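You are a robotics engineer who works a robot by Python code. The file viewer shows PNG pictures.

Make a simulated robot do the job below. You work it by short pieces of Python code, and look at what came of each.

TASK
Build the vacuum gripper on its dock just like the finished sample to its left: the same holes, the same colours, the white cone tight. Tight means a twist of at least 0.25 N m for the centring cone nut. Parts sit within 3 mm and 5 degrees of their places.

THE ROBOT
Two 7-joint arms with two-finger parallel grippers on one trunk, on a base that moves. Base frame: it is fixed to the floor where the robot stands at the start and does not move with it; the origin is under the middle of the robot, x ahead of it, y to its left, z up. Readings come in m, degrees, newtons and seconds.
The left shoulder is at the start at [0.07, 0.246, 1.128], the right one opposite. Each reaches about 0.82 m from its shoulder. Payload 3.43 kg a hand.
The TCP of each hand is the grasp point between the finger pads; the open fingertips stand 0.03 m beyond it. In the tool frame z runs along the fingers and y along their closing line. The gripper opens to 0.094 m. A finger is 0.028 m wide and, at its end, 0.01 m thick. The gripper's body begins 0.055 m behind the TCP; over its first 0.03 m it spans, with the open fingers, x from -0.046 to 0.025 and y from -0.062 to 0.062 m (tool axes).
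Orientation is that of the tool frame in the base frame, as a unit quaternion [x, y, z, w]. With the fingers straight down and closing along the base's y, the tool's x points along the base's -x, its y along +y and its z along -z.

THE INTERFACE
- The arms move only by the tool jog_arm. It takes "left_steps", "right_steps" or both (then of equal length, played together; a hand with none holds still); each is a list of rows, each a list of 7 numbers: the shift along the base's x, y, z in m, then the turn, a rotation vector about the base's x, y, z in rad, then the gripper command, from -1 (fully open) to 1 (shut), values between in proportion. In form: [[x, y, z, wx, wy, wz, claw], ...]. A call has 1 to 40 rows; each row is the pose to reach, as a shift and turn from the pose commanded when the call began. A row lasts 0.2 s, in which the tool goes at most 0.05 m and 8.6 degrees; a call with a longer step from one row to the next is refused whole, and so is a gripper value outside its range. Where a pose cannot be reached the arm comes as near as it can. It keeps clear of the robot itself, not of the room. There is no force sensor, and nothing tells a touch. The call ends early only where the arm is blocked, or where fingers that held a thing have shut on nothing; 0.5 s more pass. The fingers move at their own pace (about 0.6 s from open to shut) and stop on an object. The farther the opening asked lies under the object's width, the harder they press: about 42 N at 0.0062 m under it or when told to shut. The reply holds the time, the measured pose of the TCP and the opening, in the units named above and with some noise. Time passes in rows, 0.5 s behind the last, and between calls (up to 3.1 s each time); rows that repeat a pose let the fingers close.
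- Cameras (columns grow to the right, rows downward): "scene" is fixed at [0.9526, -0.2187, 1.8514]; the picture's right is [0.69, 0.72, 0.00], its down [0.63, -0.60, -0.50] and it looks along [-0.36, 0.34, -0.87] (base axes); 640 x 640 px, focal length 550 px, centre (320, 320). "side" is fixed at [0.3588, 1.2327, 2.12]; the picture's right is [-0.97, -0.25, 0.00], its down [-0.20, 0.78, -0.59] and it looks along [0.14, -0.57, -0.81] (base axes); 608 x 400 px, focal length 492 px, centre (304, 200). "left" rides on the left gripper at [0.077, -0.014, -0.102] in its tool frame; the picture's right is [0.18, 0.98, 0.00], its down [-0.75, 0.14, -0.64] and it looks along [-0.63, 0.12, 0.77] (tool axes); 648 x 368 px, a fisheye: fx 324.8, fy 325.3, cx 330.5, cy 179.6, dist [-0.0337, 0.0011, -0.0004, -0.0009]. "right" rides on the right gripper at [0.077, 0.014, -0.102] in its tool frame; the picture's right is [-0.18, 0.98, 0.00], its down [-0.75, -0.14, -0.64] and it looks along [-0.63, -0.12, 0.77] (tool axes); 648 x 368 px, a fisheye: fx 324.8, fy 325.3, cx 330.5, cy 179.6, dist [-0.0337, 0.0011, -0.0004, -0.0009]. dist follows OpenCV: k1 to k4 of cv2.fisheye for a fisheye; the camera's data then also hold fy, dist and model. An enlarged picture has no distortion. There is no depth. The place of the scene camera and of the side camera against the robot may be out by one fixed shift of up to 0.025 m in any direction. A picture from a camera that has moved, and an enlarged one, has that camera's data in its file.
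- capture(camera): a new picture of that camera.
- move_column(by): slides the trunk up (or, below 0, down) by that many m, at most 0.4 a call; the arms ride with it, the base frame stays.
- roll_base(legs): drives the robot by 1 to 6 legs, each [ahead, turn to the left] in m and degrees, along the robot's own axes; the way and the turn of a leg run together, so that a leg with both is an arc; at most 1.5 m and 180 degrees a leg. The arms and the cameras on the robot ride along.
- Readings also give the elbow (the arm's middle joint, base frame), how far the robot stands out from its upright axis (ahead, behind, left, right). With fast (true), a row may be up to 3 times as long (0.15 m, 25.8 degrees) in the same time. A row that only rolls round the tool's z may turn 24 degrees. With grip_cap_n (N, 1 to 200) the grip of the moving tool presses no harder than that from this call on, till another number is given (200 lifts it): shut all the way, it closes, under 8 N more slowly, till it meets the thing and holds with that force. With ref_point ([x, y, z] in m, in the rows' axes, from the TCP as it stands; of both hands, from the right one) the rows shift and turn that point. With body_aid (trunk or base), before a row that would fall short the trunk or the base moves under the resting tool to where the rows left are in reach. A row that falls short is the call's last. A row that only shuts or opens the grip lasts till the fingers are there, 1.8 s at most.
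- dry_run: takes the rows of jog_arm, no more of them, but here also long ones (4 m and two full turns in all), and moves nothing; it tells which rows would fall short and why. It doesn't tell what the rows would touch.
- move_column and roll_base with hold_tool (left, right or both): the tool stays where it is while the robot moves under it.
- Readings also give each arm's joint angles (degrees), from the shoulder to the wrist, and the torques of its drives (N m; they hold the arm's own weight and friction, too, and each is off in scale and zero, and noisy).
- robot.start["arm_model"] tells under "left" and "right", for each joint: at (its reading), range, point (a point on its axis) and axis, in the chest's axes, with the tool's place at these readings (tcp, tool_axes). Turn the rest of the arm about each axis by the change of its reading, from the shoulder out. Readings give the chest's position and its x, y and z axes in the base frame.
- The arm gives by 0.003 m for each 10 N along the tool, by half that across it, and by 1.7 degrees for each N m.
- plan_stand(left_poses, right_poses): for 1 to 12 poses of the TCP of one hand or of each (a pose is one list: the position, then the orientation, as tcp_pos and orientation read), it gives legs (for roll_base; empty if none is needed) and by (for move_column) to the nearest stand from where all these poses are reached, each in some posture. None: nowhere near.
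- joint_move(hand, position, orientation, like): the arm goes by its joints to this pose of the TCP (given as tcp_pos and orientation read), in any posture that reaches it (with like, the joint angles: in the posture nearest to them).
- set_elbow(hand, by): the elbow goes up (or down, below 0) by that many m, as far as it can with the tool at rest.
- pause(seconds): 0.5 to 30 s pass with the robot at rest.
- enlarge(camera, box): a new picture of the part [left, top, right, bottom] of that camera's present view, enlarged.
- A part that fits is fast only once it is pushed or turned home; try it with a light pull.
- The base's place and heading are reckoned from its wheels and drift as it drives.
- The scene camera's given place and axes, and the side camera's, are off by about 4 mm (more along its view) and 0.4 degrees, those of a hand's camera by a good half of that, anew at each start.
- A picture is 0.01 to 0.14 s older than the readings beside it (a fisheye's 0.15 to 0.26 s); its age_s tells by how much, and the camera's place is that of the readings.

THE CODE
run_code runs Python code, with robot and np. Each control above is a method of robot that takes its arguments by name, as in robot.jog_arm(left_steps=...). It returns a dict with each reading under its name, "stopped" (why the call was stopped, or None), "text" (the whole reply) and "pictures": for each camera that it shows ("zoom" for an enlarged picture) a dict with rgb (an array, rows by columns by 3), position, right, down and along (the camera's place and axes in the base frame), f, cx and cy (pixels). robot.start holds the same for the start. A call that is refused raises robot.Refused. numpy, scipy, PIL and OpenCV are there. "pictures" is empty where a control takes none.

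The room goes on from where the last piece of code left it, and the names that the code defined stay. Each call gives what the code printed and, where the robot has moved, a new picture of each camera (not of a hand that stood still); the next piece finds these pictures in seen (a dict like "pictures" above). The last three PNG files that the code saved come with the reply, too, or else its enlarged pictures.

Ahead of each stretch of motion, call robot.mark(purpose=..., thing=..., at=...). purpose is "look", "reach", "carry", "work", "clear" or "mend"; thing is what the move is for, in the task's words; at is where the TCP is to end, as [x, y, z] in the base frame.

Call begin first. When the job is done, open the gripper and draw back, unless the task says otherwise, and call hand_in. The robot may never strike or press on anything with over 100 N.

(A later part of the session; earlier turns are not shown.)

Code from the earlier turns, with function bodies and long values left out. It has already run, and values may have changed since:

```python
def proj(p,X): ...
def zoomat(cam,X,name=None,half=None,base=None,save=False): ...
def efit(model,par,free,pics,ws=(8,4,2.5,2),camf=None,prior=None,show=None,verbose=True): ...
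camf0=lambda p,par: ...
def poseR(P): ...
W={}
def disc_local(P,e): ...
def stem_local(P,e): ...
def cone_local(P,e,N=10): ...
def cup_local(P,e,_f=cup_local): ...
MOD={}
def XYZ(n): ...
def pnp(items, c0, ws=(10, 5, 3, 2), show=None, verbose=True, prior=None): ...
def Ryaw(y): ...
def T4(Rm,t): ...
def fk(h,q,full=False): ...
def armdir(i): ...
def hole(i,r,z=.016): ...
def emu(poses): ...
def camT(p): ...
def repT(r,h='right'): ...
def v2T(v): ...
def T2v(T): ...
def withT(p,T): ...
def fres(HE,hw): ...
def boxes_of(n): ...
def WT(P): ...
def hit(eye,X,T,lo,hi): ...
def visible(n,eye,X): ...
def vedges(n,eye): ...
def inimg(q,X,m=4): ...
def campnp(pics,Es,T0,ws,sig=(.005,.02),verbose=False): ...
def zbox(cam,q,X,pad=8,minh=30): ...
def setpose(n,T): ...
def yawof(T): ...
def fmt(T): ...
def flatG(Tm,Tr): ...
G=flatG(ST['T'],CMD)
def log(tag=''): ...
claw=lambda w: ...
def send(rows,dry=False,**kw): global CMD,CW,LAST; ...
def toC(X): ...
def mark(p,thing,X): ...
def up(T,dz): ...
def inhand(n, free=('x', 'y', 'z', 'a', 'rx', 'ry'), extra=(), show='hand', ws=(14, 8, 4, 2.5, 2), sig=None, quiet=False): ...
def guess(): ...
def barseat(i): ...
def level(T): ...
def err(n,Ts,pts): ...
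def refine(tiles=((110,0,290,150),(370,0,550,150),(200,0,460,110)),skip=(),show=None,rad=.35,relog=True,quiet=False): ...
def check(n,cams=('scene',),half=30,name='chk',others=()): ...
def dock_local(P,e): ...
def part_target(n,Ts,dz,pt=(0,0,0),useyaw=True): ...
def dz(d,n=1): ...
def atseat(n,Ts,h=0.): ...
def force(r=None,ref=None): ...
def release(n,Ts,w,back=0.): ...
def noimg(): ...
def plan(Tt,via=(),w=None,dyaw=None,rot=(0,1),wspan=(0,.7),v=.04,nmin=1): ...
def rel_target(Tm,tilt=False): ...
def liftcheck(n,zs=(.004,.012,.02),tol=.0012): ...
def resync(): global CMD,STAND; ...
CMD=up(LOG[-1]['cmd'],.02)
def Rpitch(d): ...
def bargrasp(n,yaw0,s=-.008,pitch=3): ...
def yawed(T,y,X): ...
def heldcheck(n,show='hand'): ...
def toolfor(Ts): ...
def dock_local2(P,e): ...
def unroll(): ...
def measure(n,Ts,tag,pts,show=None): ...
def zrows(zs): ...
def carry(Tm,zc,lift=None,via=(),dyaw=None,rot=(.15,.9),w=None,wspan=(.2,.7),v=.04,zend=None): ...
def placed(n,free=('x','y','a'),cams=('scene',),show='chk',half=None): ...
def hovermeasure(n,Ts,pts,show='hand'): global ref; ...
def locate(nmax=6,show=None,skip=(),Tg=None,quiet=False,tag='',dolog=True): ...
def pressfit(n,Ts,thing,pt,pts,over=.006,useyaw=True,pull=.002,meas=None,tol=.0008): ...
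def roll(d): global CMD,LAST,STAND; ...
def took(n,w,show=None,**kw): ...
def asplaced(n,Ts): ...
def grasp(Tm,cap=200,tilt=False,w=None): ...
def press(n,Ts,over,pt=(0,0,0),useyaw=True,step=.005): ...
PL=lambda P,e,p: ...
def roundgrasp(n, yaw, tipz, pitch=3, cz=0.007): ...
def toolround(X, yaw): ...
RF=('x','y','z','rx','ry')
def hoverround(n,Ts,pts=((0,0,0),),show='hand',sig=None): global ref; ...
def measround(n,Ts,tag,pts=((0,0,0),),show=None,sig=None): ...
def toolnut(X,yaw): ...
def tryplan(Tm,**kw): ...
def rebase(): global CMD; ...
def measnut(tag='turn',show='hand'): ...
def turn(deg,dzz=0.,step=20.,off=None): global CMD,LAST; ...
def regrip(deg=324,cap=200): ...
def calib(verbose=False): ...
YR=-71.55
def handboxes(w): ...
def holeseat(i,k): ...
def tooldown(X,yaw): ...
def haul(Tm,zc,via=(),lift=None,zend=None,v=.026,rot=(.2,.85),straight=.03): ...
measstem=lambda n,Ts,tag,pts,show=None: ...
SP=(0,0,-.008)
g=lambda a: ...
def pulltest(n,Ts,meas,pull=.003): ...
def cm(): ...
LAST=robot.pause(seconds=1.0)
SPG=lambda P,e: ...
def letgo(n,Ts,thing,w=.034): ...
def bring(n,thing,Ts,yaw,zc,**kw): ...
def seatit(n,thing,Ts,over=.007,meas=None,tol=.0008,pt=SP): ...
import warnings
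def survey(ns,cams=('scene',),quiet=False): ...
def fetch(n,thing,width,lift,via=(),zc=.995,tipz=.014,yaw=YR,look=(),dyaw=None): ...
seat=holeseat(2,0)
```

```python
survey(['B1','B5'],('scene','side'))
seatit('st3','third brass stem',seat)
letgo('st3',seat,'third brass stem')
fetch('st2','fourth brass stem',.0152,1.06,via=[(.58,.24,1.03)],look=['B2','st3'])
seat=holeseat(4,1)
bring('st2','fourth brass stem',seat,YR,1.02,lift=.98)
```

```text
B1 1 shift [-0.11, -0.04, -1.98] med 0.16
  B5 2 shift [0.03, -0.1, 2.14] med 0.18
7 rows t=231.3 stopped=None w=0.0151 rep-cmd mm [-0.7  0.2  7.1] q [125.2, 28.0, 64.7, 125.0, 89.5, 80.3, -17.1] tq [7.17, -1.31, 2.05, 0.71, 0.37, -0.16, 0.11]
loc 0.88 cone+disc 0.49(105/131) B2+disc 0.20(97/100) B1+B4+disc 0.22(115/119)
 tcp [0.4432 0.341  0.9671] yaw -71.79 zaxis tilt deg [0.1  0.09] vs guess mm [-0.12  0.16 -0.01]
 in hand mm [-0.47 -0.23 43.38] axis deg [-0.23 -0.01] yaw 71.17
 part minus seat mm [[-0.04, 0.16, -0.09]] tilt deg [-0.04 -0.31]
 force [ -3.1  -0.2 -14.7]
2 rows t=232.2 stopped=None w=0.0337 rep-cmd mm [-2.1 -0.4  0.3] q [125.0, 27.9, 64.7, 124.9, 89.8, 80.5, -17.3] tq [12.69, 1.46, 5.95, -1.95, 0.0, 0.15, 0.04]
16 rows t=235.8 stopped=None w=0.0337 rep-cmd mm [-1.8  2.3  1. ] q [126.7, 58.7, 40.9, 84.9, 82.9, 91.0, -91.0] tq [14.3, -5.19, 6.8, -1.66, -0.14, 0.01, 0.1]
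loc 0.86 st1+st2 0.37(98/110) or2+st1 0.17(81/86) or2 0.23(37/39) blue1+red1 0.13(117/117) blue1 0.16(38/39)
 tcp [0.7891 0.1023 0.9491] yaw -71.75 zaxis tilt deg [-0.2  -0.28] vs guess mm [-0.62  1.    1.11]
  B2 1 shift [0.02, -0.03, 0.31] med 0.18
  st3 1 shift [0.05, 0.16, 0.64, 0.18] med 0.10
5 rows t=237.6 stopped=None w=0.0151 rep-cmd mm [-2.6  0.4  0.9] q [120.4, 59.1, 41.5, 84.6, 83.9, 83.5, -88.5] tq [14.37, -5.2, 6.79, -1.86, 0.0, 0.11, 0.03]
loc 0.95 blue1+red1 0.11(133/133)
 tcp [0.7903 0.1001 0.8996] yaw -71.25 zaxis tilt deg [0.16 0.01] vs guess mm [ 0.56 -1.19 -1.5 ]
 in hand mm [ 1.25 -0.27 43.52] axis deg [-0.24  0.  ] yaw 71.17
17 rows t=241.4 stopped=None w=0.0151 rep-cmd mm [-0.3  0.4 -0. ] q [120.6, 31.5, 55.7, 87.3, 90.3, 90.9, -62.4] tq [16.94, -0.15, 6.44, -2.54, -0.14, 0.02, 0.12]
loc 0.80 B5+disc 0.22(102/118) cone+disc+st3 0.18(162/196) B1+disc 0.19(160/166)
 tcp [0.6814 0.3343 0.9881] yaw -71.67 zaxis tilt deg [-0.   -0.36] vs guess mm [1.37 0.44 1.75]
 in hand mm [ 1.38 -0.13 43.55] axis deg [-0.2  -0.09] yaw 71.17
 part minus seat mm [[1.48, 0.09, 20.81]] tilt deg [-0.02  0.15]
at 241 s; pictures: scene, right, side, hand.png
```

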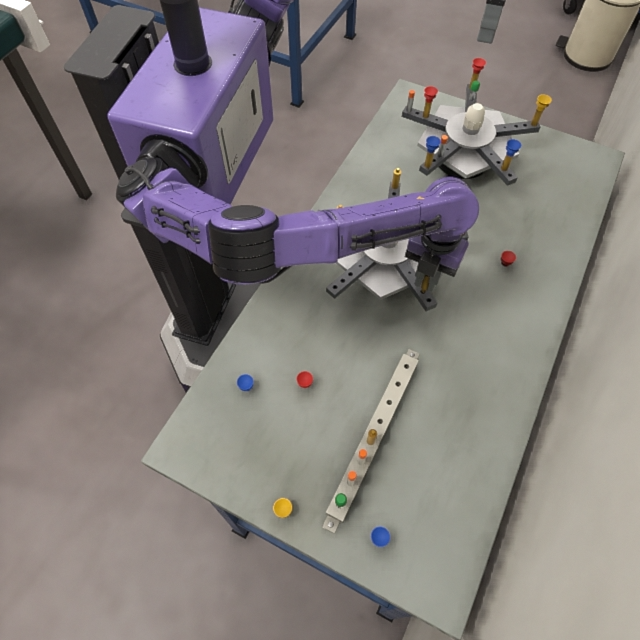

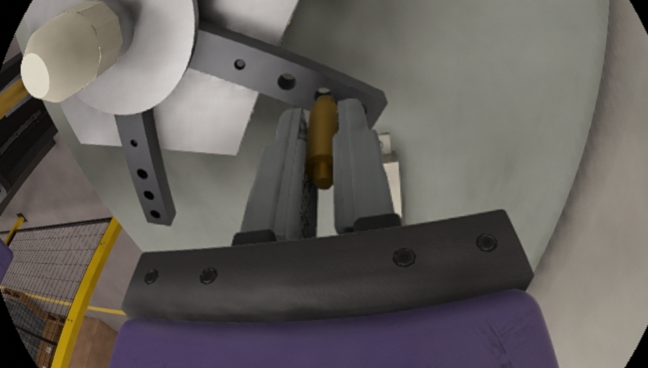

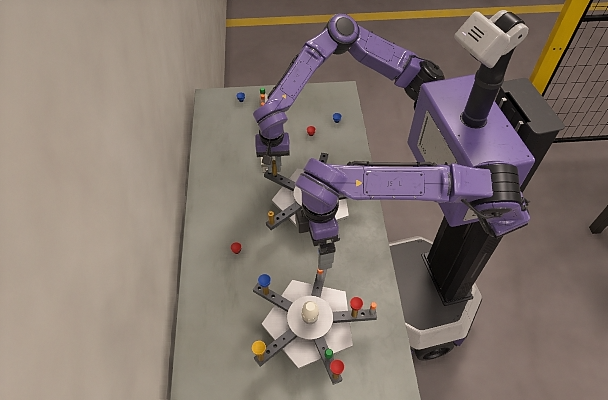

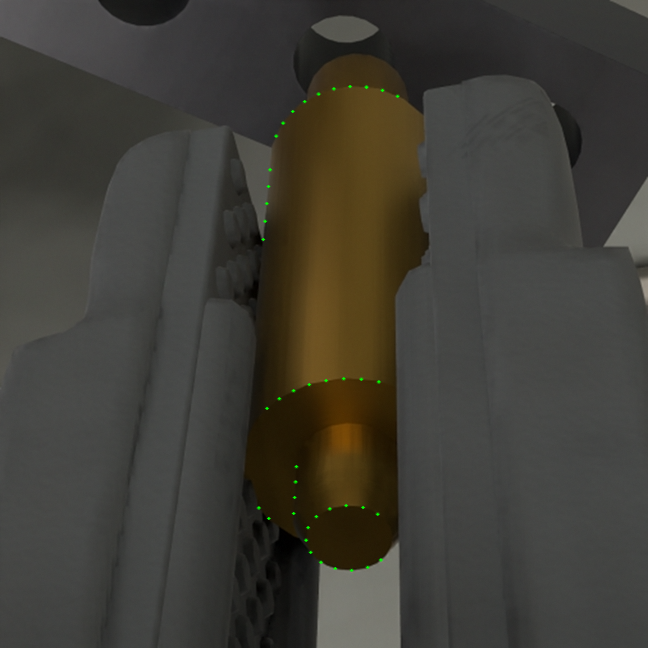

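```python
seatit('st2','fourth brass stem',seat)
survey(['B1'],('scene','side'))
letgo('st2',seat,'fourth brass stem')
fetch('st1','fifth brass stem',.0152,1.06)
seat=holeseat(3,2)
bring('st1','fifth brass stem',seat,YR,1.02,lift=.98)
```

```text
7 rows t=243.1 stopped=None w=0.0151 rep-cmd mm [-0.5  0.6  7.7] q [118.6, 31.6, 55.4, 88.1, 89.5, 88.0, -60.2] tq [10.27, -2.86, 3.85, 0.14, 0.86, 0.15, 0.05]
loc 0.87 B5 0.30(75/87) B1+cone+disc 0.22(102/115) B1+disc 0.22(151/157) disc 0.18(32/32)
 tcp [0.6794 0.3338 0.9667] yaw -71.70 zaxis tilt deg [ 0.2  -0.22] vs guess mm [-0.56 -0.4  -1.07]
 in hand mm [ 1.31 -0.19 43.64] axis deg [-0.17 -0.04] yaw 71.17
 part minus seat mm [[-0.44, -0.38, -0.62]] tilt deg [-0.18  0.04]
 force [ -2.8   4.6 -13.6]
  B1 1 shift [0.02, -0.01, 0.05] med 0.17
2 rows t=244.0 stopped=None w=0.0338 rep-cmd mm [-1.1  2.1  1. ] q [118.6, 31.7, 55.5, 88.5, 89.4, 88.0, -59.9] tq [17.53, -0.18, 6.63, -2.31, -0.07, 0.05, 0.09]
13 rows t=247.1 stopped=None w=0.0338 rep-cmd mm [-0.7  1.8  2.1] q [128.4, 62.1, 38.8, 82.2, 81.9, 91.8, -97.0] tq [13.56, -7.02, 6.98, -1.91, -0.06, -0.01, 0.12]
loc 0.90 or2+st1 0.35(95/109) or1+or2 0.38(67/71) or1 0.30(35/39) blue1+red1 0.13(115/116) blue1 0.13(39/40) blue2 0.29(32/32)
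 tcp [0.8024 0.0623 0.9492] yaw -71.67 zaxis tilt deg [ 0.07 -0.05] vs guess mm [-0.58  0.95  1.18]
5 rows t=248.8 stopped=None w=0.0150 rep-cmd mm [-1.6  0.8  1.3] q [121.7, 62.0, 39.6, 81.4, 83.7, 84.7, -94.4] tq [14.71, -5.99, 6.89, -1.96, -0.1, 0.03, 0.04]
loc 0.93 blue1+red1 0.08(133/135)
 tcp [0.8042 0.0606 0.9004] yaw -71.68 zaxis tilt deg [0.13 0.01] vs guess mm [ 1.21 -0.8  -0.74]
 in hand mm [ 0.96 -0.36 44.39] axis deg [-0.17  0.31] yaw 71.57
19 rows t=253.1 stopped=None w=0.0150 rep-cmd mm [-0.6  0.5  0.8] q [137.7, 58.2, 49.2, 129.7, 81.7, 92.5, -46.8] tq [10.59, -3.19, 5.94, -1.56, -0.16, -0.01, 0.11]
loc 0.85 B1 0.16(77/94)
 tcp [0.5525 0.2171 0.989 ] yaw -71.69 zaxis tilt deg [ 0.1  -0.14] vs guess mm [-0.08 -0.93  1.06]
 in hand mm [ 1.01 -0.27 44.35] axis deg [-0.17  0.11] yaw 71.56
 part minus seat mm [[0.68, -0.88, 21.02]] tilt deg [0.06 0.02]
at 253 s; pictures: scene, right, side, hand.png
```

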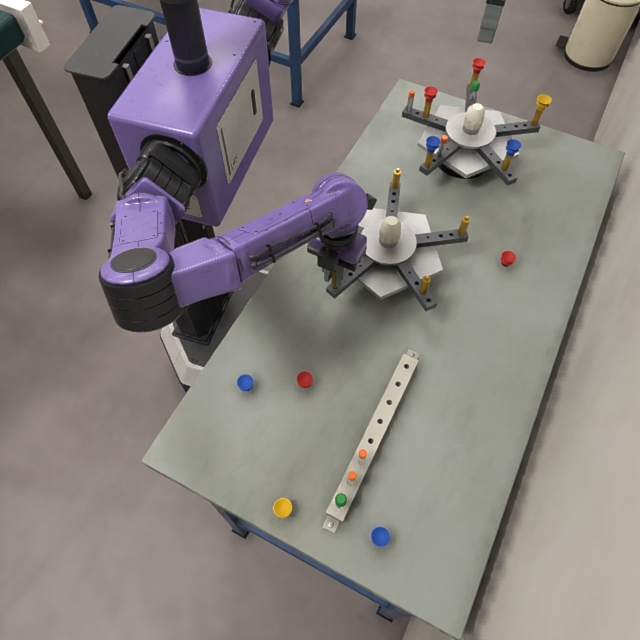

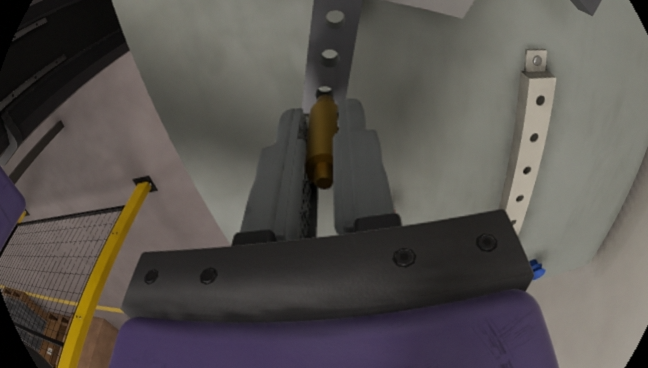

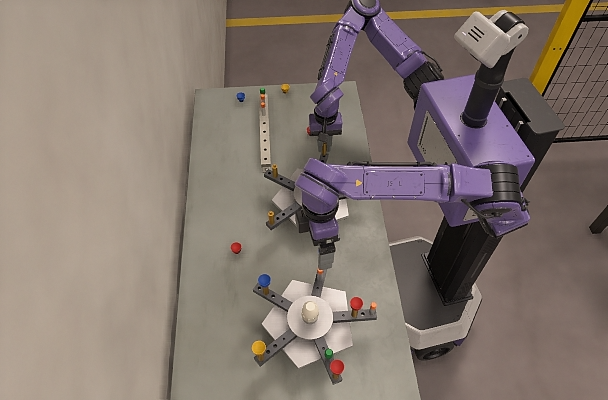

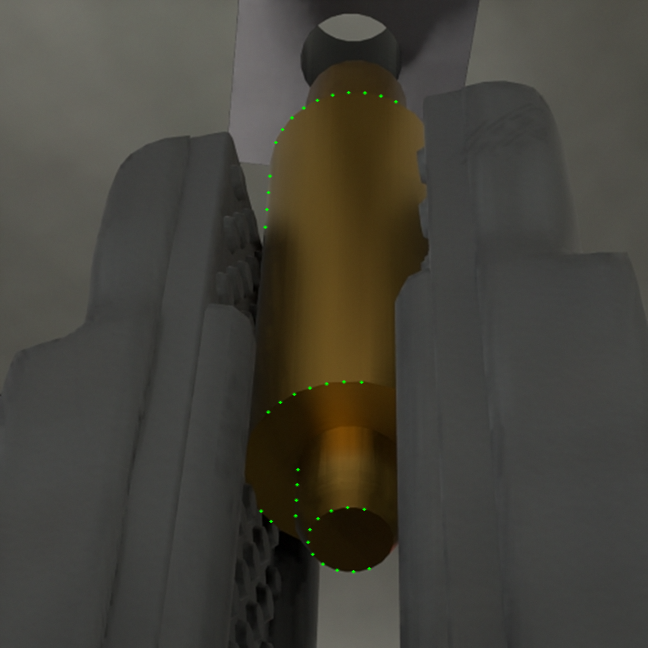

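```python
seatit('st1','fifth brass stem',seat)
survey(['B5','st2'],('scene','side'))
letgo('st1',seat,'fifth brass stem')
fetch('or2','first orange pin',.0135,1.06)
seat=holeseat(2,2)
bring('or2','first orange pin',seat,-125,1.05,lift=1.0,via=[(.62,.19,1.065),(.47,.28,1.06)])
```

```text
7 rows t=254.8 stopped=None w=0.0150 rep-cmd mm [-1.1 -0.1  7. ] q [135.1, 57.8, 48.2, 130.2, 79.8, 89.1, -44.3] tq [6.17, -3.88, 2.79, -0.25, 0.25, -0.23, 0.02]
loc 0.89 B1 0.14(56/70)
 tcp [0.5518 0.2183 0.9679] yaw -71.69 zaxis tilt deg [ 0.1  -0.17] vs guess mm [-0.05  0.27  0.22]
 in hand mm [ 0.96 -0.38 44.35] axis deg [-0.11  0.21] yaw 71.56
 part minus seat mm [[-0.14, 0.17, -0.02]] tilt deg [0.14 0.14]
 force [ -0.8   2.8 -13.8]
  B5 2 shift [-0.04, -0.03, -0.87] med 0.18
  st2 2 shift [-0.01, 0.03, 1.27, 3.1] med 0.21
2 rows t=255.7 stopped=None w=0.0337 rep-cmd mm [-1.3  1.8  0.4] q [135.1, 57.4, 48.4, 130.1, 80.3, 89.5, -44.4] tq [11.3, -3.04, 5.93, -1.64, -0.09, 0.09, 0.03]
14 rows t=259.0 stopped=None w=0.0337 rep-cmd mm [ 0.8  1.  -0.1] q [129.6, 63.6, 36.0, 77.5, 82.4, 92.5, -103.8] tq [13.2, -6.96, 6.72, -1.67, -0.11, 0.0, 0.1]
loc 0.88 or1+or2 0.25(83/96) green+or1 0.23(75/79) green 0.36(29/29) blue2 0.18(73/73) blue1+red1 0.12(131/131) blue1 0.12(25/25)
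 tcp [0.8174 0.0224 0.9486] yaw -71.65 zaxis tilt deg [-0.04 -0.3 ] vs guess mm [1.22 0.84 0.6 ]
5 rows t=260.7 stopped=None w=0.0128 rep-cmd mm [-0.3  1.7  0.2] q [123.1, 64.0, 36.9, 77.6, 84.3, 85.2, -100.6] tq [13.7, -6.7, 6.48, -1.76, -0.05, 0.07, 0.1]
loc 0.99 blue2 0.09(23/23)
 tcp [0.8158 0.0214 0.8993] yaw -71.55 zaxis tilt deg [-0.04 -0.28] vs guess mm [-0.41 -0.17 -1.3 ]
 in hand mm [ 0.02 -0.18 43.26] axis deg [-0.31 -0.1 ] yaw 71.55
29 rows t=267.0 stopped=None w=0.0128 rep-cmd mm [-2.1  1.7  1.1] q [128.7, 27.6, 69.0, 130.8, 93.5, 80.9, 41.9] tq [10.61, 0.92, 5.15, -2.66, -0.18, -0.01, 0.09]
loc 0.92 B2+st3 0.43(124/137) B2 0.37(10/13) B1+st1 0.31(201/214) blue1 0.14(76/78)
 tcp [0.4005 0.3275 0.9874] yaw -125.02 zaxis tilt deg [-0.06 -0.  ] vs guess mm [-1.79  0.6   1.53]
 in hand mm [ 0.13 -0.18 43.26] axis deg [-0.3  -0.08] yaw 71.53
 part minus seat mm [[-1.07, 1.28, 20.34]] tilt deg [-0.18 -0.2 ]
at 267 s; pictures: scene, right, side, hand.png
```

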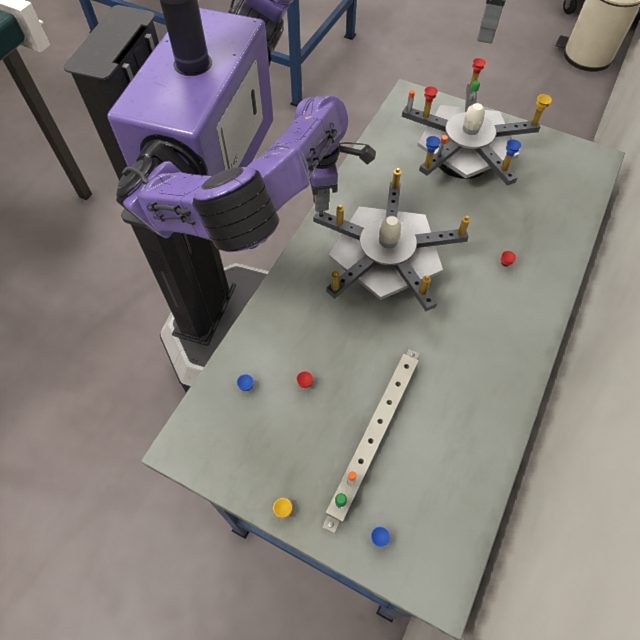

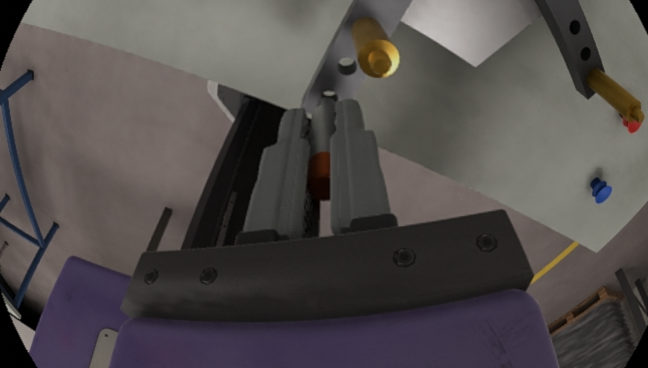

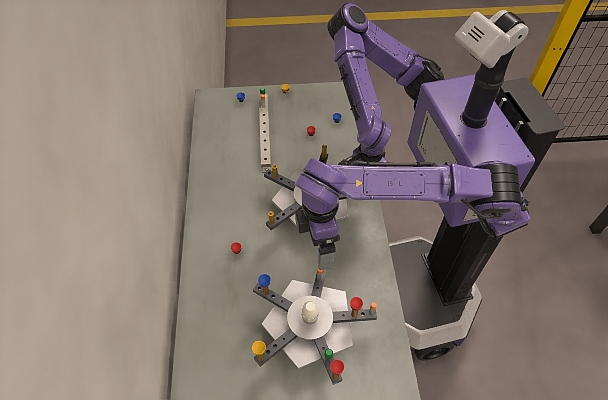

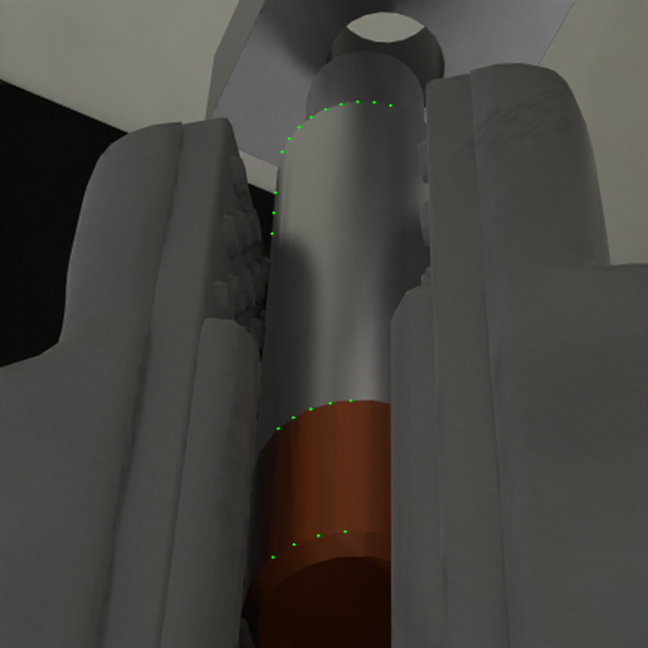

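```python
seatit('or2','first orange pin',seat,over=.008)
rose=pulltest('or2',seat,measstem)
```

```text
8 rows t=269.0 stopped=None w=0.0128 rep-cmd mm [-1.6  2.1  8.6] q [126.8, 27.2, 66.7, 131.6, 90.7, 78.0, 44.3] tq [6.45, -1.65, 0.49, 0.56, 0.12, 0.3, 0.06]
loc 0.86 B2+st3 0.64(80/123) B2 0.28(11/12) B1+st1 0.28(176/184) st1 0.14(19/23) blue1 0.24(76/78)
 tcp [0.4021 0.3259 0.9668] yaw -125.07 zaxis tilt deg [-0.13  0.18] vs guess mm [ 0.39 -0.38 -0.57]
 in hand mm [ 0.12 -0.22 43.27] axis deg [-0.28 -0.06] yaw 71.53
 part minus seat mm [[0.3, -0.23, -0.22]] tilt deg [-0.08 -0.38]
 force [ -1.1  -2.  -17.1]
3 rows t=269.9 stopped=None w=0.0128 rep-cmd mm [-1.6  1.  -1.9] q [126.9, 27.7, 67.0, 131.6, 91.3, 78.4, 43.6] tq [12.4, 2.11, 4.85, -2.34, -0.34, 0.95, 0.07]
loc 0.92 B2+st3 0.69(89/123) B2 0.06(11/11) B1+st1 0.36(178/188) blue1 0.14(78/78)
 tcp [0.4023 0.3258 0.9677] yaw -125.00 zaxis tilt deg [-0.37  0.18] vs guess mm [ 0.59 -0.29  0.05]
 in hand mm [ 0.14 -0.24 43.23] axis deg [-0.29 -0.05] yaw 71.53
 part minus seat mm [[0.4, -0.26, 0.74]] tilt deg [ 0.16 -0.39]
 force [ 3.3 -6.1  6.3]
 rose mm 0.93
at 270 s; pictures: scene, right, side, hand.png
```

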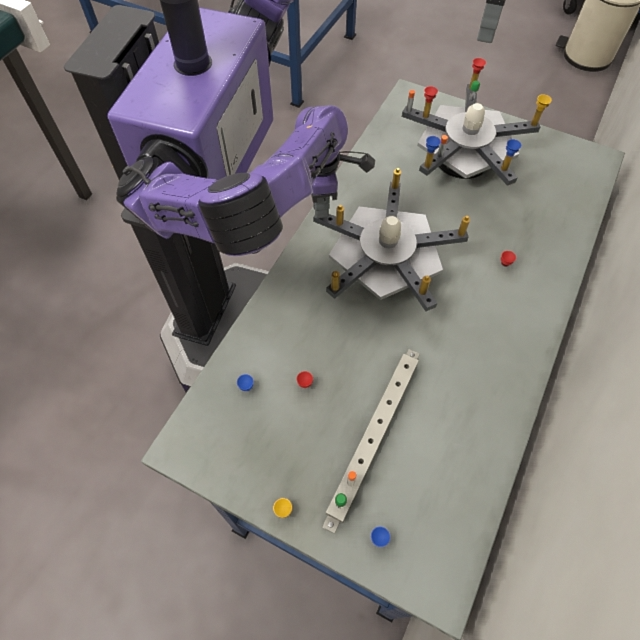

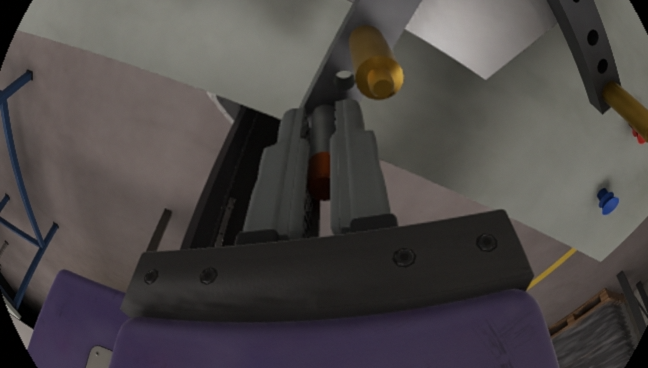

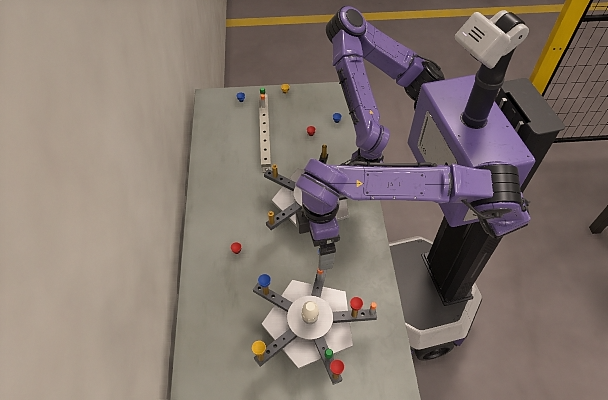

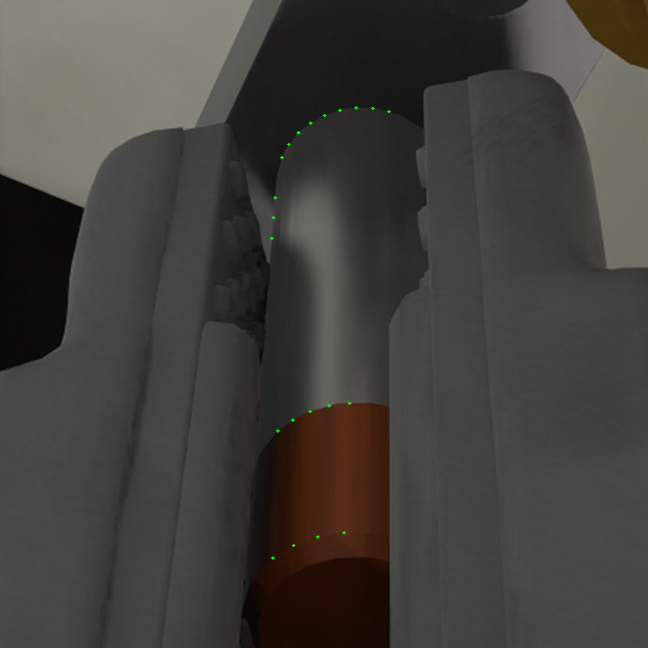

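```python
zrows([-.005,-.009]);measstem('or2',seat,'pressed',[(0,0,0)])
letgo('or2',seat,'first orange pin',w=.03)
fetch('or1','second orange pin',.0135,1.07,via=[(.55,.22,1.05)],look=['B2','st3','or2','B1','st1'])
seat=holeseat(3,0)
bring('or1','second orange pin',seat,-85,1.05,lift=1.0,via=[(.63,.22,1.05)])
```

```text
2 rows t=270.6 stopped=None w=0.0128 rep-cmd mm [-1.1  2.5  6. ] q [126.7, 27.4, 66.7, 131.7, 90.7, 78.0, 44.2] tq [6.78, -0.14, 0.48, 0.51, -0.15, 0.6, 0.02]
loc 0.87 B2+st3 0.77(71/123) B2 0.13(11/11) B1+st1 0.31(176/184) st1 0.15(19/23) blue1 0.24(76/78)
 tcp [0.4022 0.3257 0.9668] yaw -125.06 zaxis tilt deg [-0.14  0.31] vs guess mm [ 0.21 -0.42  0.22]
 in hand mm [ 0.14 -0.25 43.24] axis deg [-0.28 -0.04] yaw 71.53
 part minus seat mm [[0.37, -0.32, -0.19]] tilt deg [-0.06 -0.52]
 force [  1.1  -4.5 -14.3]
2 rows t=271.5 stopped=None w=0.0299 rep-cmd mm [-3.5 -0.5  1. ] q [126.8, 27.3, 66.6, 131.7, 90.9, 78.5, 43.9] tq [11.63, 1.7, 5.28, -1.98, -0.12, 0.0, 0.12]
20 rows t=276.1 stopped=None w=0.0328 rep-cmd mm [ 0.1 -1.3  0.2] q [129.8, 65.8, 35.1, 72.6, 81.7, 93.7, -110.7] tq [12.74, -7.68, 6.33, -1.73, -0.16, 0.0, 0.11]
loc 0.88 green+or1 0.30(86/99) green 0.29(51/52) blue2 0.25(77/78)
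 tcp [ 0.8299 -0.019   0.9484] yaw -71.68 zaxis tilt deg [ 0.15 -0.2 ] vs guess mm [ 0.36 -0.74  0.36]
  B2 1 shift [0.03, -0.04, 1.01] med 0.15
  st3 1 shift [0.02, -0.06, 0.2, -0.18] med 0.12
  or2 1 shift [0.08, 0.04, 1.0, -0.29] med 0.20
  B1 1 shift [0.03, 0.01, 0.02] med 0.12
  st1 2 shift [-0.01, 0.22, 4.63, 0.11] med 0.17
5 rows t=278.0 stopped=None w=0.0130 rep-cmd mm [-1.1  0.3  0.5] q [122.6, 65.8, 36.5, 72.3, 84.8, 86.2, -107.9] tq [13.04, -6.51, 6.26, -1.98, 0.17, 0.15, 0.02]
loc 1.00 blue2 0.25(77/78)
 tcp [ 0.8295 -0.0175  0.8993] yaw -71.54 zaxis tilt deg [ 0.04 -0.1 ] vs guess mm [-0.03  0.75 -1.06]
 in hand mm [ 0.17 -0.33 43.26] axis deg [-0.23  0.12] yaw 71.55
25 rows t=283.5 stopped=None w=0.0130 rep-cmd mm [-0.7  0.9  0.9] q [132.2, 48.3, 54.1, 123.6, 85.6, 89.0, -29.0] tq [11.77, -2.39, 6.01, -1.97, -0.17, -0.03, 0.11]
loc 0.87 B1+disc 0.31(58/77) B2+or2+st3 0.29(205/217) st1 0.43(11/18) blue2 0.48(28/39)
 tcp [0.552  0.2625 0.9877] yaw -85.12 zaxis tilt deg [-0.03 -0.33] vs guess mm [ 0.16 -0.23  1.87]
 in hand mm [ 0.22 -0.26 43.27] axis deg [-0.23  0.07] yaw 71.54
 part minus seat mm [[0.44, -0.39, 20.71]] tilt deg [0.13 0.1 ]
at 284 s; pictures: scene, right, side, hand.png
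```

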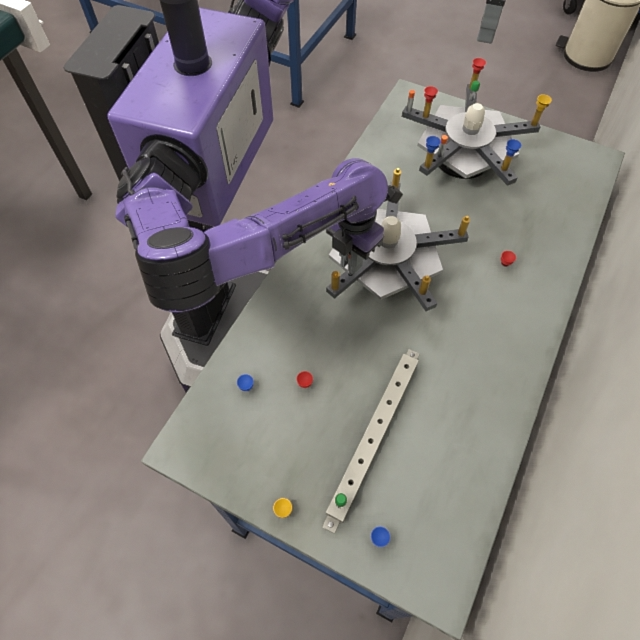

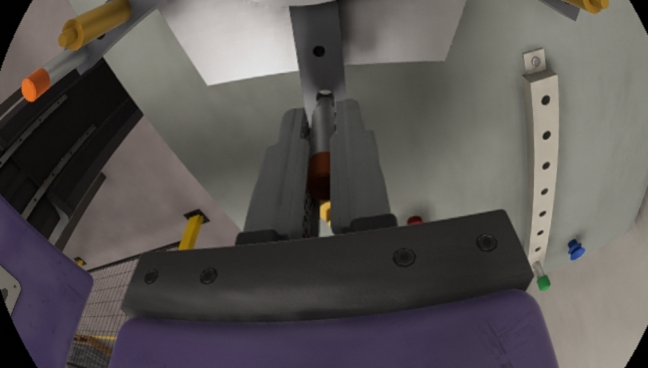

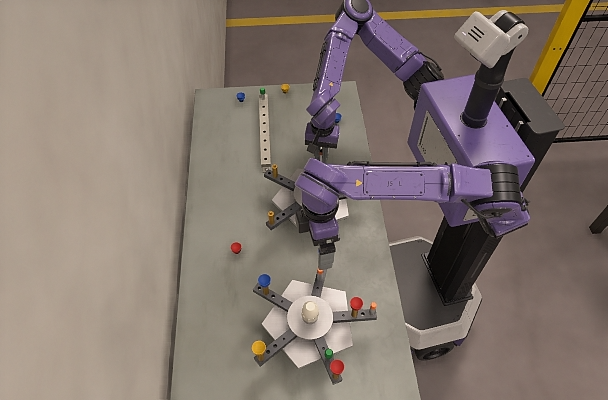

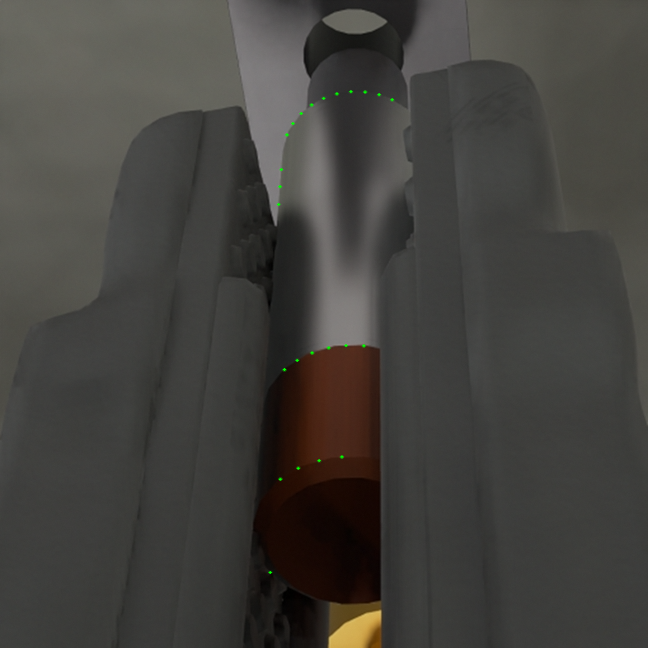

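```python
seatit('or1','second orange pin',seat)
letgo('or1',seat,'second orange pin',w=.03)
fetch('green','green pin',.019,1.07,via=[(.66,.16,1.04)],look=['B3','st4','B1','or1'])
seat=holeseat(1,0)
SG=dict(z=.0003,rx=.02,ry=.02)
bring('green','green pin',seat,-60,1.06,lift=.99,via=[(.70,.20,1.05),(.58,.38,1.09)],v=.027)
```

```text
7 rows t=285.3 stopped=None w=0.0130 rep-cmd mm [0.2 0.9 7.1] q [129.9, 47.9, 53.1, 124.0, 83.9, 86.0, -26.7] tq [6.85, -3.2, 2.8, -0.36, 0.13, -0.33, 0.07]
loc 0.91 B1+disc 0.34(43/56) B2+disc+or2+st3 0.22(200/216) disc 0.73(2/8) blue2 0.59(25/39)
 tcp [0.5514 0.263  0.967 ] yaw -85.20 zaxis tilt deg [ 0.23 -0.13] vs guess mm [-0.09  0.14  0.06]
 in hand mm [ 0.19 -0.26 43.18] axis deg [-0.16 -0.05] yaw 71.53
 part minus seat mm [[0.12, 0.26, 0.06]] tilt deg [-0.26 -0.04]
 force [ -1.    2.6 -14.1]
2 rows t=286.1 stopped=None w=0.0301 rep-cmd mm [0.  1.  0.9] q [130.0, 48.0, 53.1, 124.3, 83.9, 86.1, -26.6] tq [12.53, -1.32, 6.11, -1.74, -0.1, 0.09, 0.08]
17 rows t=290.1 stopped=None w=0.0329 rep-cmd mm [-1.   0.2  0.8] q [129.1, 65.7, 33.3, 65.4, 84.2, 94.0, -118.4] tq [12.7, -8.03, 6.12, -1.9, -0.01, 0.01, 0.12]
loc 0.87 green 0.26(69/80) blue2 0.31(64/68) yellow 0.22(37/37)
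 tcp [ 0.8432 -0.0583  0.9487] yaw -71.54 zaxis tilt deg [0.04 0.02] vs guess mm [ 0.41 -0.17  0.72]
  B3 1 shift [0.01, 0.0, -0.25] med 0.26
  st4 1 shift [0.03, -0.02, -0.59, -0.87] med 0.14
  B1 1 shift [-0.02, 0.01, -0.19] med 0.09
  or1 1 shift [0.03, 0.28, 6.51, -0.32] med 0.20
5 rows t=291.7 stopped=None w=0.0186 rep-cmd mm [0.  0.5 1. ] q [121.6, 65.7, 35.0, 64.9, 87.7, 86.8, -115.7] tq [12.72, -7.5, 5.9, -2.44, 0.02, 0.04, 0.05]
loc 0.96 blue2 0.27(74/78) yellow 0.18(62/62)
 tcp [ 0.8435 -0.0577  0.9009] yaw -71.51 zaxis tilt deg [0.06 0.04] vs guess mm [0.67 0.41 0.17]
 in hand mm [-0.27 -0.55 45.07] axis deg [-0.13  0.55] yaw 68.33
33 rows t=298.8 stopped=None w=0.0186 rep-cmd mm [ 0.3 -0.3 -0.5] q [119.0, 8.2, 67.9, 92.5, 93.4, 87.7, -42.8] tq [14.98, 3.46, 6.26, -2.75, -0.14, 0.0, 0.09]
loc 0.86 B3+st4 0.35(120/138) B4+disc+st5 0.29(169/175) red2+st5 0.67(49/72) B2+or2 0.63(48/77) disc 0.25(9/10) red2 0.10(58/58)
 tcp [0.4825 0.4674 0.9889] yaw -60.04 zaxis tilt deg [ 0.14 -0.06] vs guess mm [-1.85  0.45 -0.22]
 in hand mm [-0.29 -0.55 45.04] axis deg [-0.11  0.5 ] yaw 68.32
 part minus seat mm [[-0.86, 0.53, 20.23]] tilt deg [0.35 0.22]
at 299 s; pictures: scene, right, side, hand.png
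```

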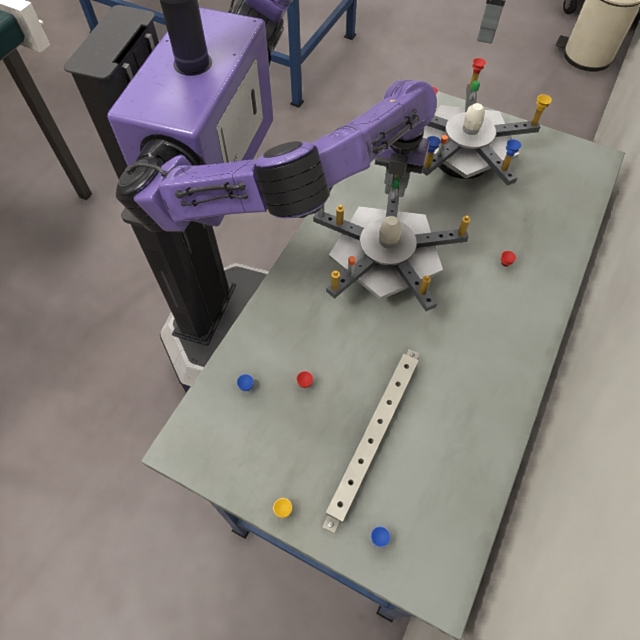

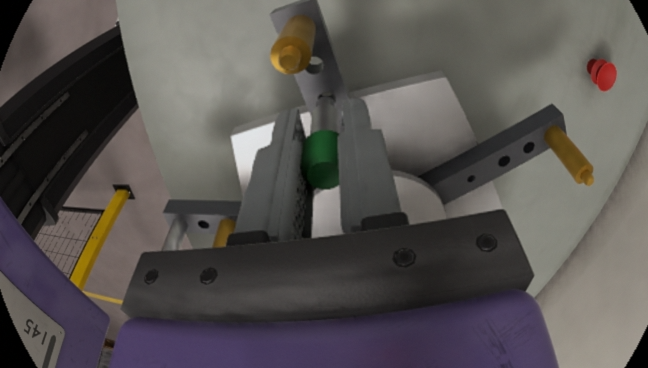

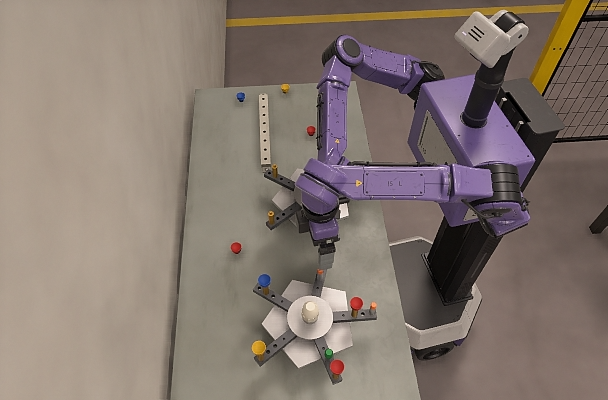

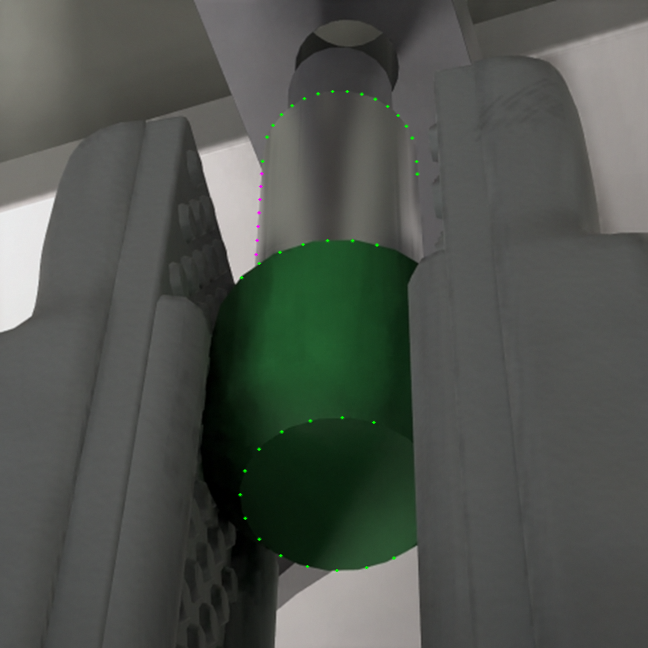

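```python
seatit('green','green pin',seat)
letgo('green',seat,'green pin',w=.036)
def fetchcup(n,thing,yaw,lift,via=(),zc=.97,look=(),cap=20):
    calib();Tg=roundgrasp(n,yaw,.0055,pitch=0);mark('reach',thing,toC(Tg[:3,3]))
    carry(up(Tg,.034),zc,lift=lift,via=via,w=.05,wspan=(.3,.7))
    locate(tag='pre',Tg=G@CMD);survey(look,('scene','side'));grasp(Tg,cap=cap);tookcup(n)
def tookcup(n):
    took(n,LAST['right_width'] if .027<LAST['right_width']<.034 else .031,show='hand',sig=dict(z=.0003,rx=.03,ry=.03),free=RF,quiet=True)
fetchcup('red1','first red suction cup',-105,1.085,via=[(.58,.24,1.07)],look=['B3','st4','green','st3'])
```

```text
7 rows t=300.6 stopped=None w=0.0186 rep-cmd mm [-1.   0.9  6.6] q [117.1, 8.0, 66.9, 93.0, 92.0, 85.2, -40.9] tq [9.63, 0.8, 2.61, 0.27, 0.4, 0.17, 0.11]
loc 0.90 B3+st4 0.49(113/135) B4+disc+st5 0.28(162/163) red2+st5 0.39(59/76) disc 0.49(8/12) B2 1.23(14/34) red2 0.16(65/65)
 tcp [0.4835 0.4664 0.9684] yaw -60.12 zaxis tilt deg [0.26 0.01] vs guess mm [ 0.16 -0.4   0.26]
 in hand mm [-0.33 -0.61 45.12] axis deg [-0.07  0.54] yaw 68.32
 part minus seat mm [[0.23, -0.4, -0.42]] tilt deg [0.24 0.2 ]
 force [ -2.5  -0.5 -13.3]
2 rows t=301.5 stopped=None w=0.0358 rep-cmd mm [-2.9  0.1  0.9] q [116.9, 8.3, 67.0, 93.2, 92.4, 85.3, -41.2] tq [15.62, 3.04, 6.42, -2.94, -0.04, 0.1, 0.04]
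18 rows t=305.6 stopped=None w=0.0496 rep-cmd mm [-0.8  0.3  2. ] q [144.5, 97.0, 32.8, 125.3, 47.5, 110.9, -51.3] tq [6.9, -7.61, 6.55, 1.61, -0.17, -0.01, 0.11]
loc 0.94 red1 0.48(55/68) blue1 0.19(33/34) yellow 0.11(31/31)
 tcp [0.6333 0.0577 0.9103] yaw -104.87 zaxis tilt deg [ 0.02 -0.  ] vs guess mm [1.19 0.26 2.76]
  B3 hidden
  st4 1 shift [-0.15, -0.09, 0.93, -0.23] med 0.15
  green 1 shift [-0.21, 0.2, -1.01, -0.37] med 0.12
  st3 1 shift [-0.01, 0.05, -0.15, 0.72] med 0.09
5 rows t=308.4 stopped=None w=0.0304 rep-cmd mm [-0.4  0.1 -0.2] q [142.9, 96.4, 27.8, 124.6, 48.0, 103.0, -47.2] tq [7.61, -8.14, 6.78, 1.4, -0.02, 0.04, 0.05]
loc 1.00 yellow 0.07(35/36)
 tcp [0.6315 0.0574 0.8737] yaw -105.00 zaxis tilt deg [0.01 0.03] vs guess mm [-0.64 -0.   -2.59]
 in hand mm [ 1.21 -0.2  34.72] axis deg [-0.15  0.09] yaw 102.29
at 308 s; pictures: scene, right, side, hand.png
```

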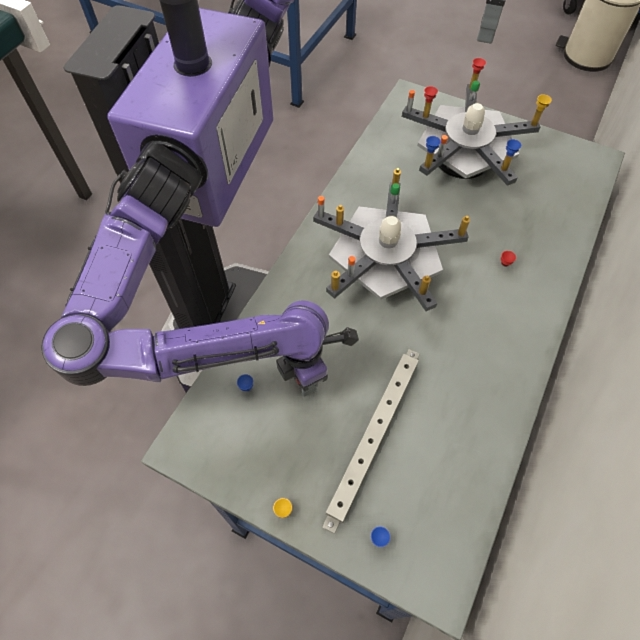

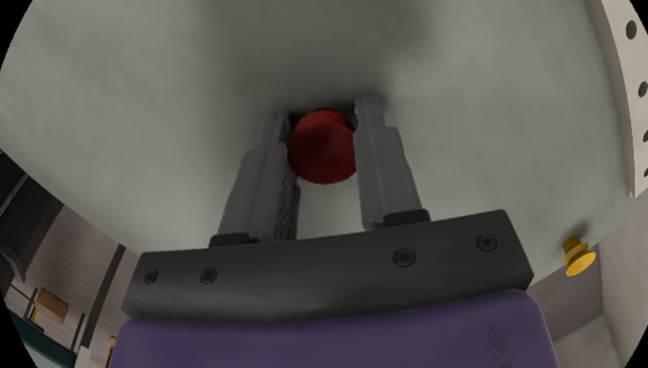

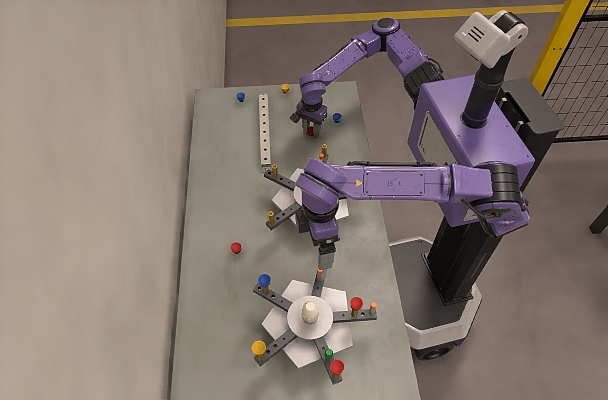

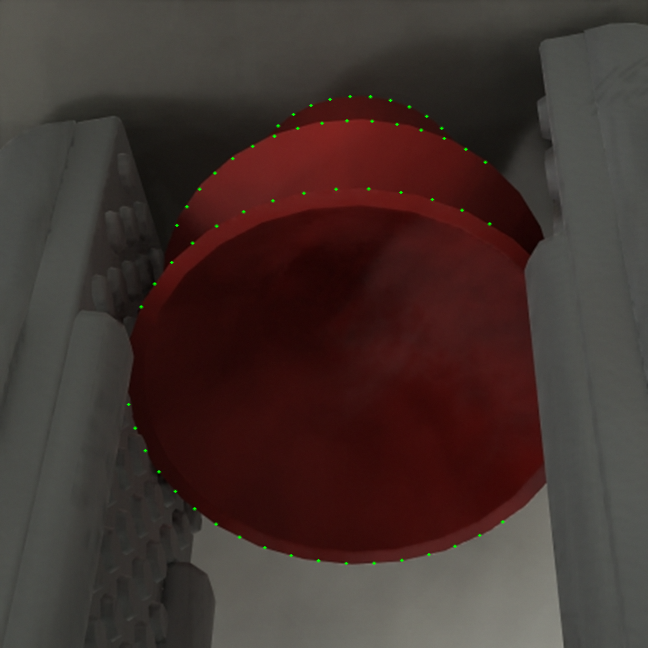

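```python
def cupseat(s): return T4(np.eye(3),(WT(W[s])@[0,0,.045,1])[:3])
CG=dict(z=.0005,rx=.03,ry=.03)
def bringcup(n,thing,Ts,yaw,zc,via=(),lift=None,v=.026,zend=None):
    calib();mark('carry',thing,toC(tooldown(Ts[:3,3],yaw)[:3,3]))
    carry(tooldown(Ts[:3,3]+[0,0,.012],yaw),zc,lift=lift,via=via,v=v,zend=zend,rot=(.15,.85))
    hoverround(n,Ts,sig=CG)
meascup=lambda n,Ts,tag,pts,show=None:measround(n,Ts,tag,pts,show,sig=dict(z=.002,rx=.03,ry=.03))
seat=cupseat('st3');print(seat[:3,3])
bringcup('red1','first red suction cup',seat,-140,1.04,lift=1.03,via=[(.565,.20,1.05)])
```

```text
[0.4433 0.3406 0.9688]
22 rows t=313.3 stopped=None w=0.0296 rep-cmd mm [-2.1  0.5  1.2] q [126.6, 31.2, 71.9, 123.7, 91.2, 90.2, 45.4] tq [11.47, 0.81, 5.64, -2.47, -0.18, -0.02, 0.11]
loc 0.90 B1+or1+st1 0.23(205/223) B2+st3 0.61(65/85) B2 0.37(17/20) blue1 0.12(78/78)
 tcp [0.4417 0.3388 1.017 ] yaw -139.70 zaxis tilt deg [-0.22 -0.02] vs guess mm [-1.25 -1.02  1.47]
 in hand mm [ 1.25 -0.29 34.86] axis deg [-0.12  0.2 ] yaw 102.29
 part minus seat mm [[-1.01, -0.73, 13.38]] tilt deg [ 0.26 -0.21]
at 313 s; pictures: scene, right, side, hand.png
```

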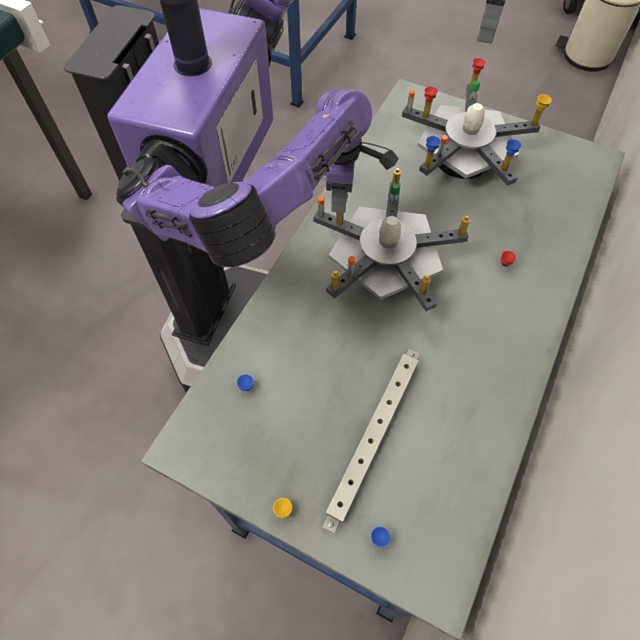

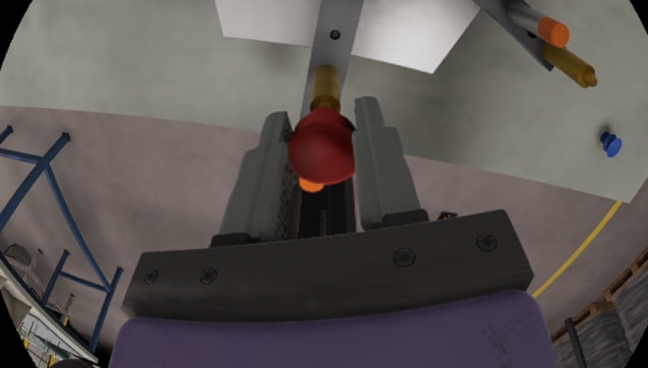

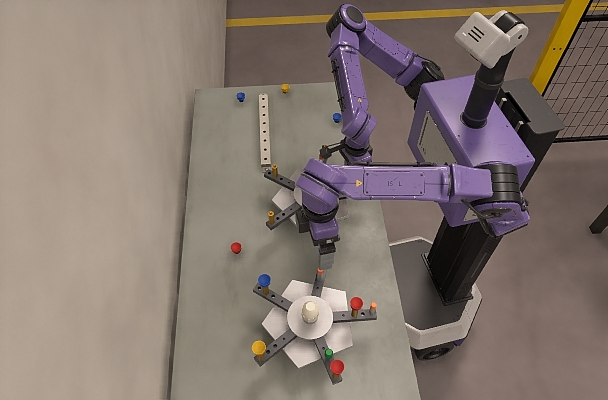

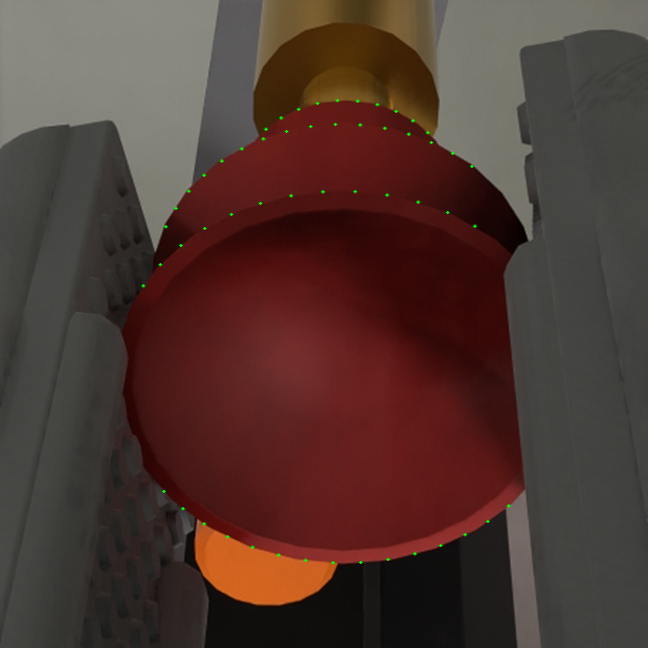

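```python
mark('work','first red suction cup',CMD[:3,3]-[0,0,.012]);press('red1',seat,.004,(0,0,0),False,step=.004);meascup('red1',seat,'pressed',[(0,0,0)],'hand');print(cm())
```

```text
6 rows t=315.4 stopped=None w=0.0296 rep-cmd mm [-2.2  1.3  4. ] q [125.3, 30.7, 70.8, 123.9, 89.8, 88.6, 47.0] tq [9.43, -0.67, 3.16, -1.12, -0.21, -0.09, 0.15]
loc 0.90 B1+or1+st1 0.20(204/219) B2+st3 0.29(67/77) or2 0.89(9/18) blue1 0.09(76/78)
 tcp [0.4431 0.3398 1.0039] yaw -139.68 zaxis tilt deg [-0.05  0.04] vs guess mm [0.34 0.21 0.45]
 in hand mm [ 1.1  -0.27 34.84] axis deg [0.24 0.2 ] yaw 102.29
 part minus seat mm [[0.34, 0.13, 0.32]] tilt deg [ 0.36 -0.04]
 force [-0.4  0.4 -8.6]
-4.29
at 315 s; pictures: scene, right, side, hand.png
```

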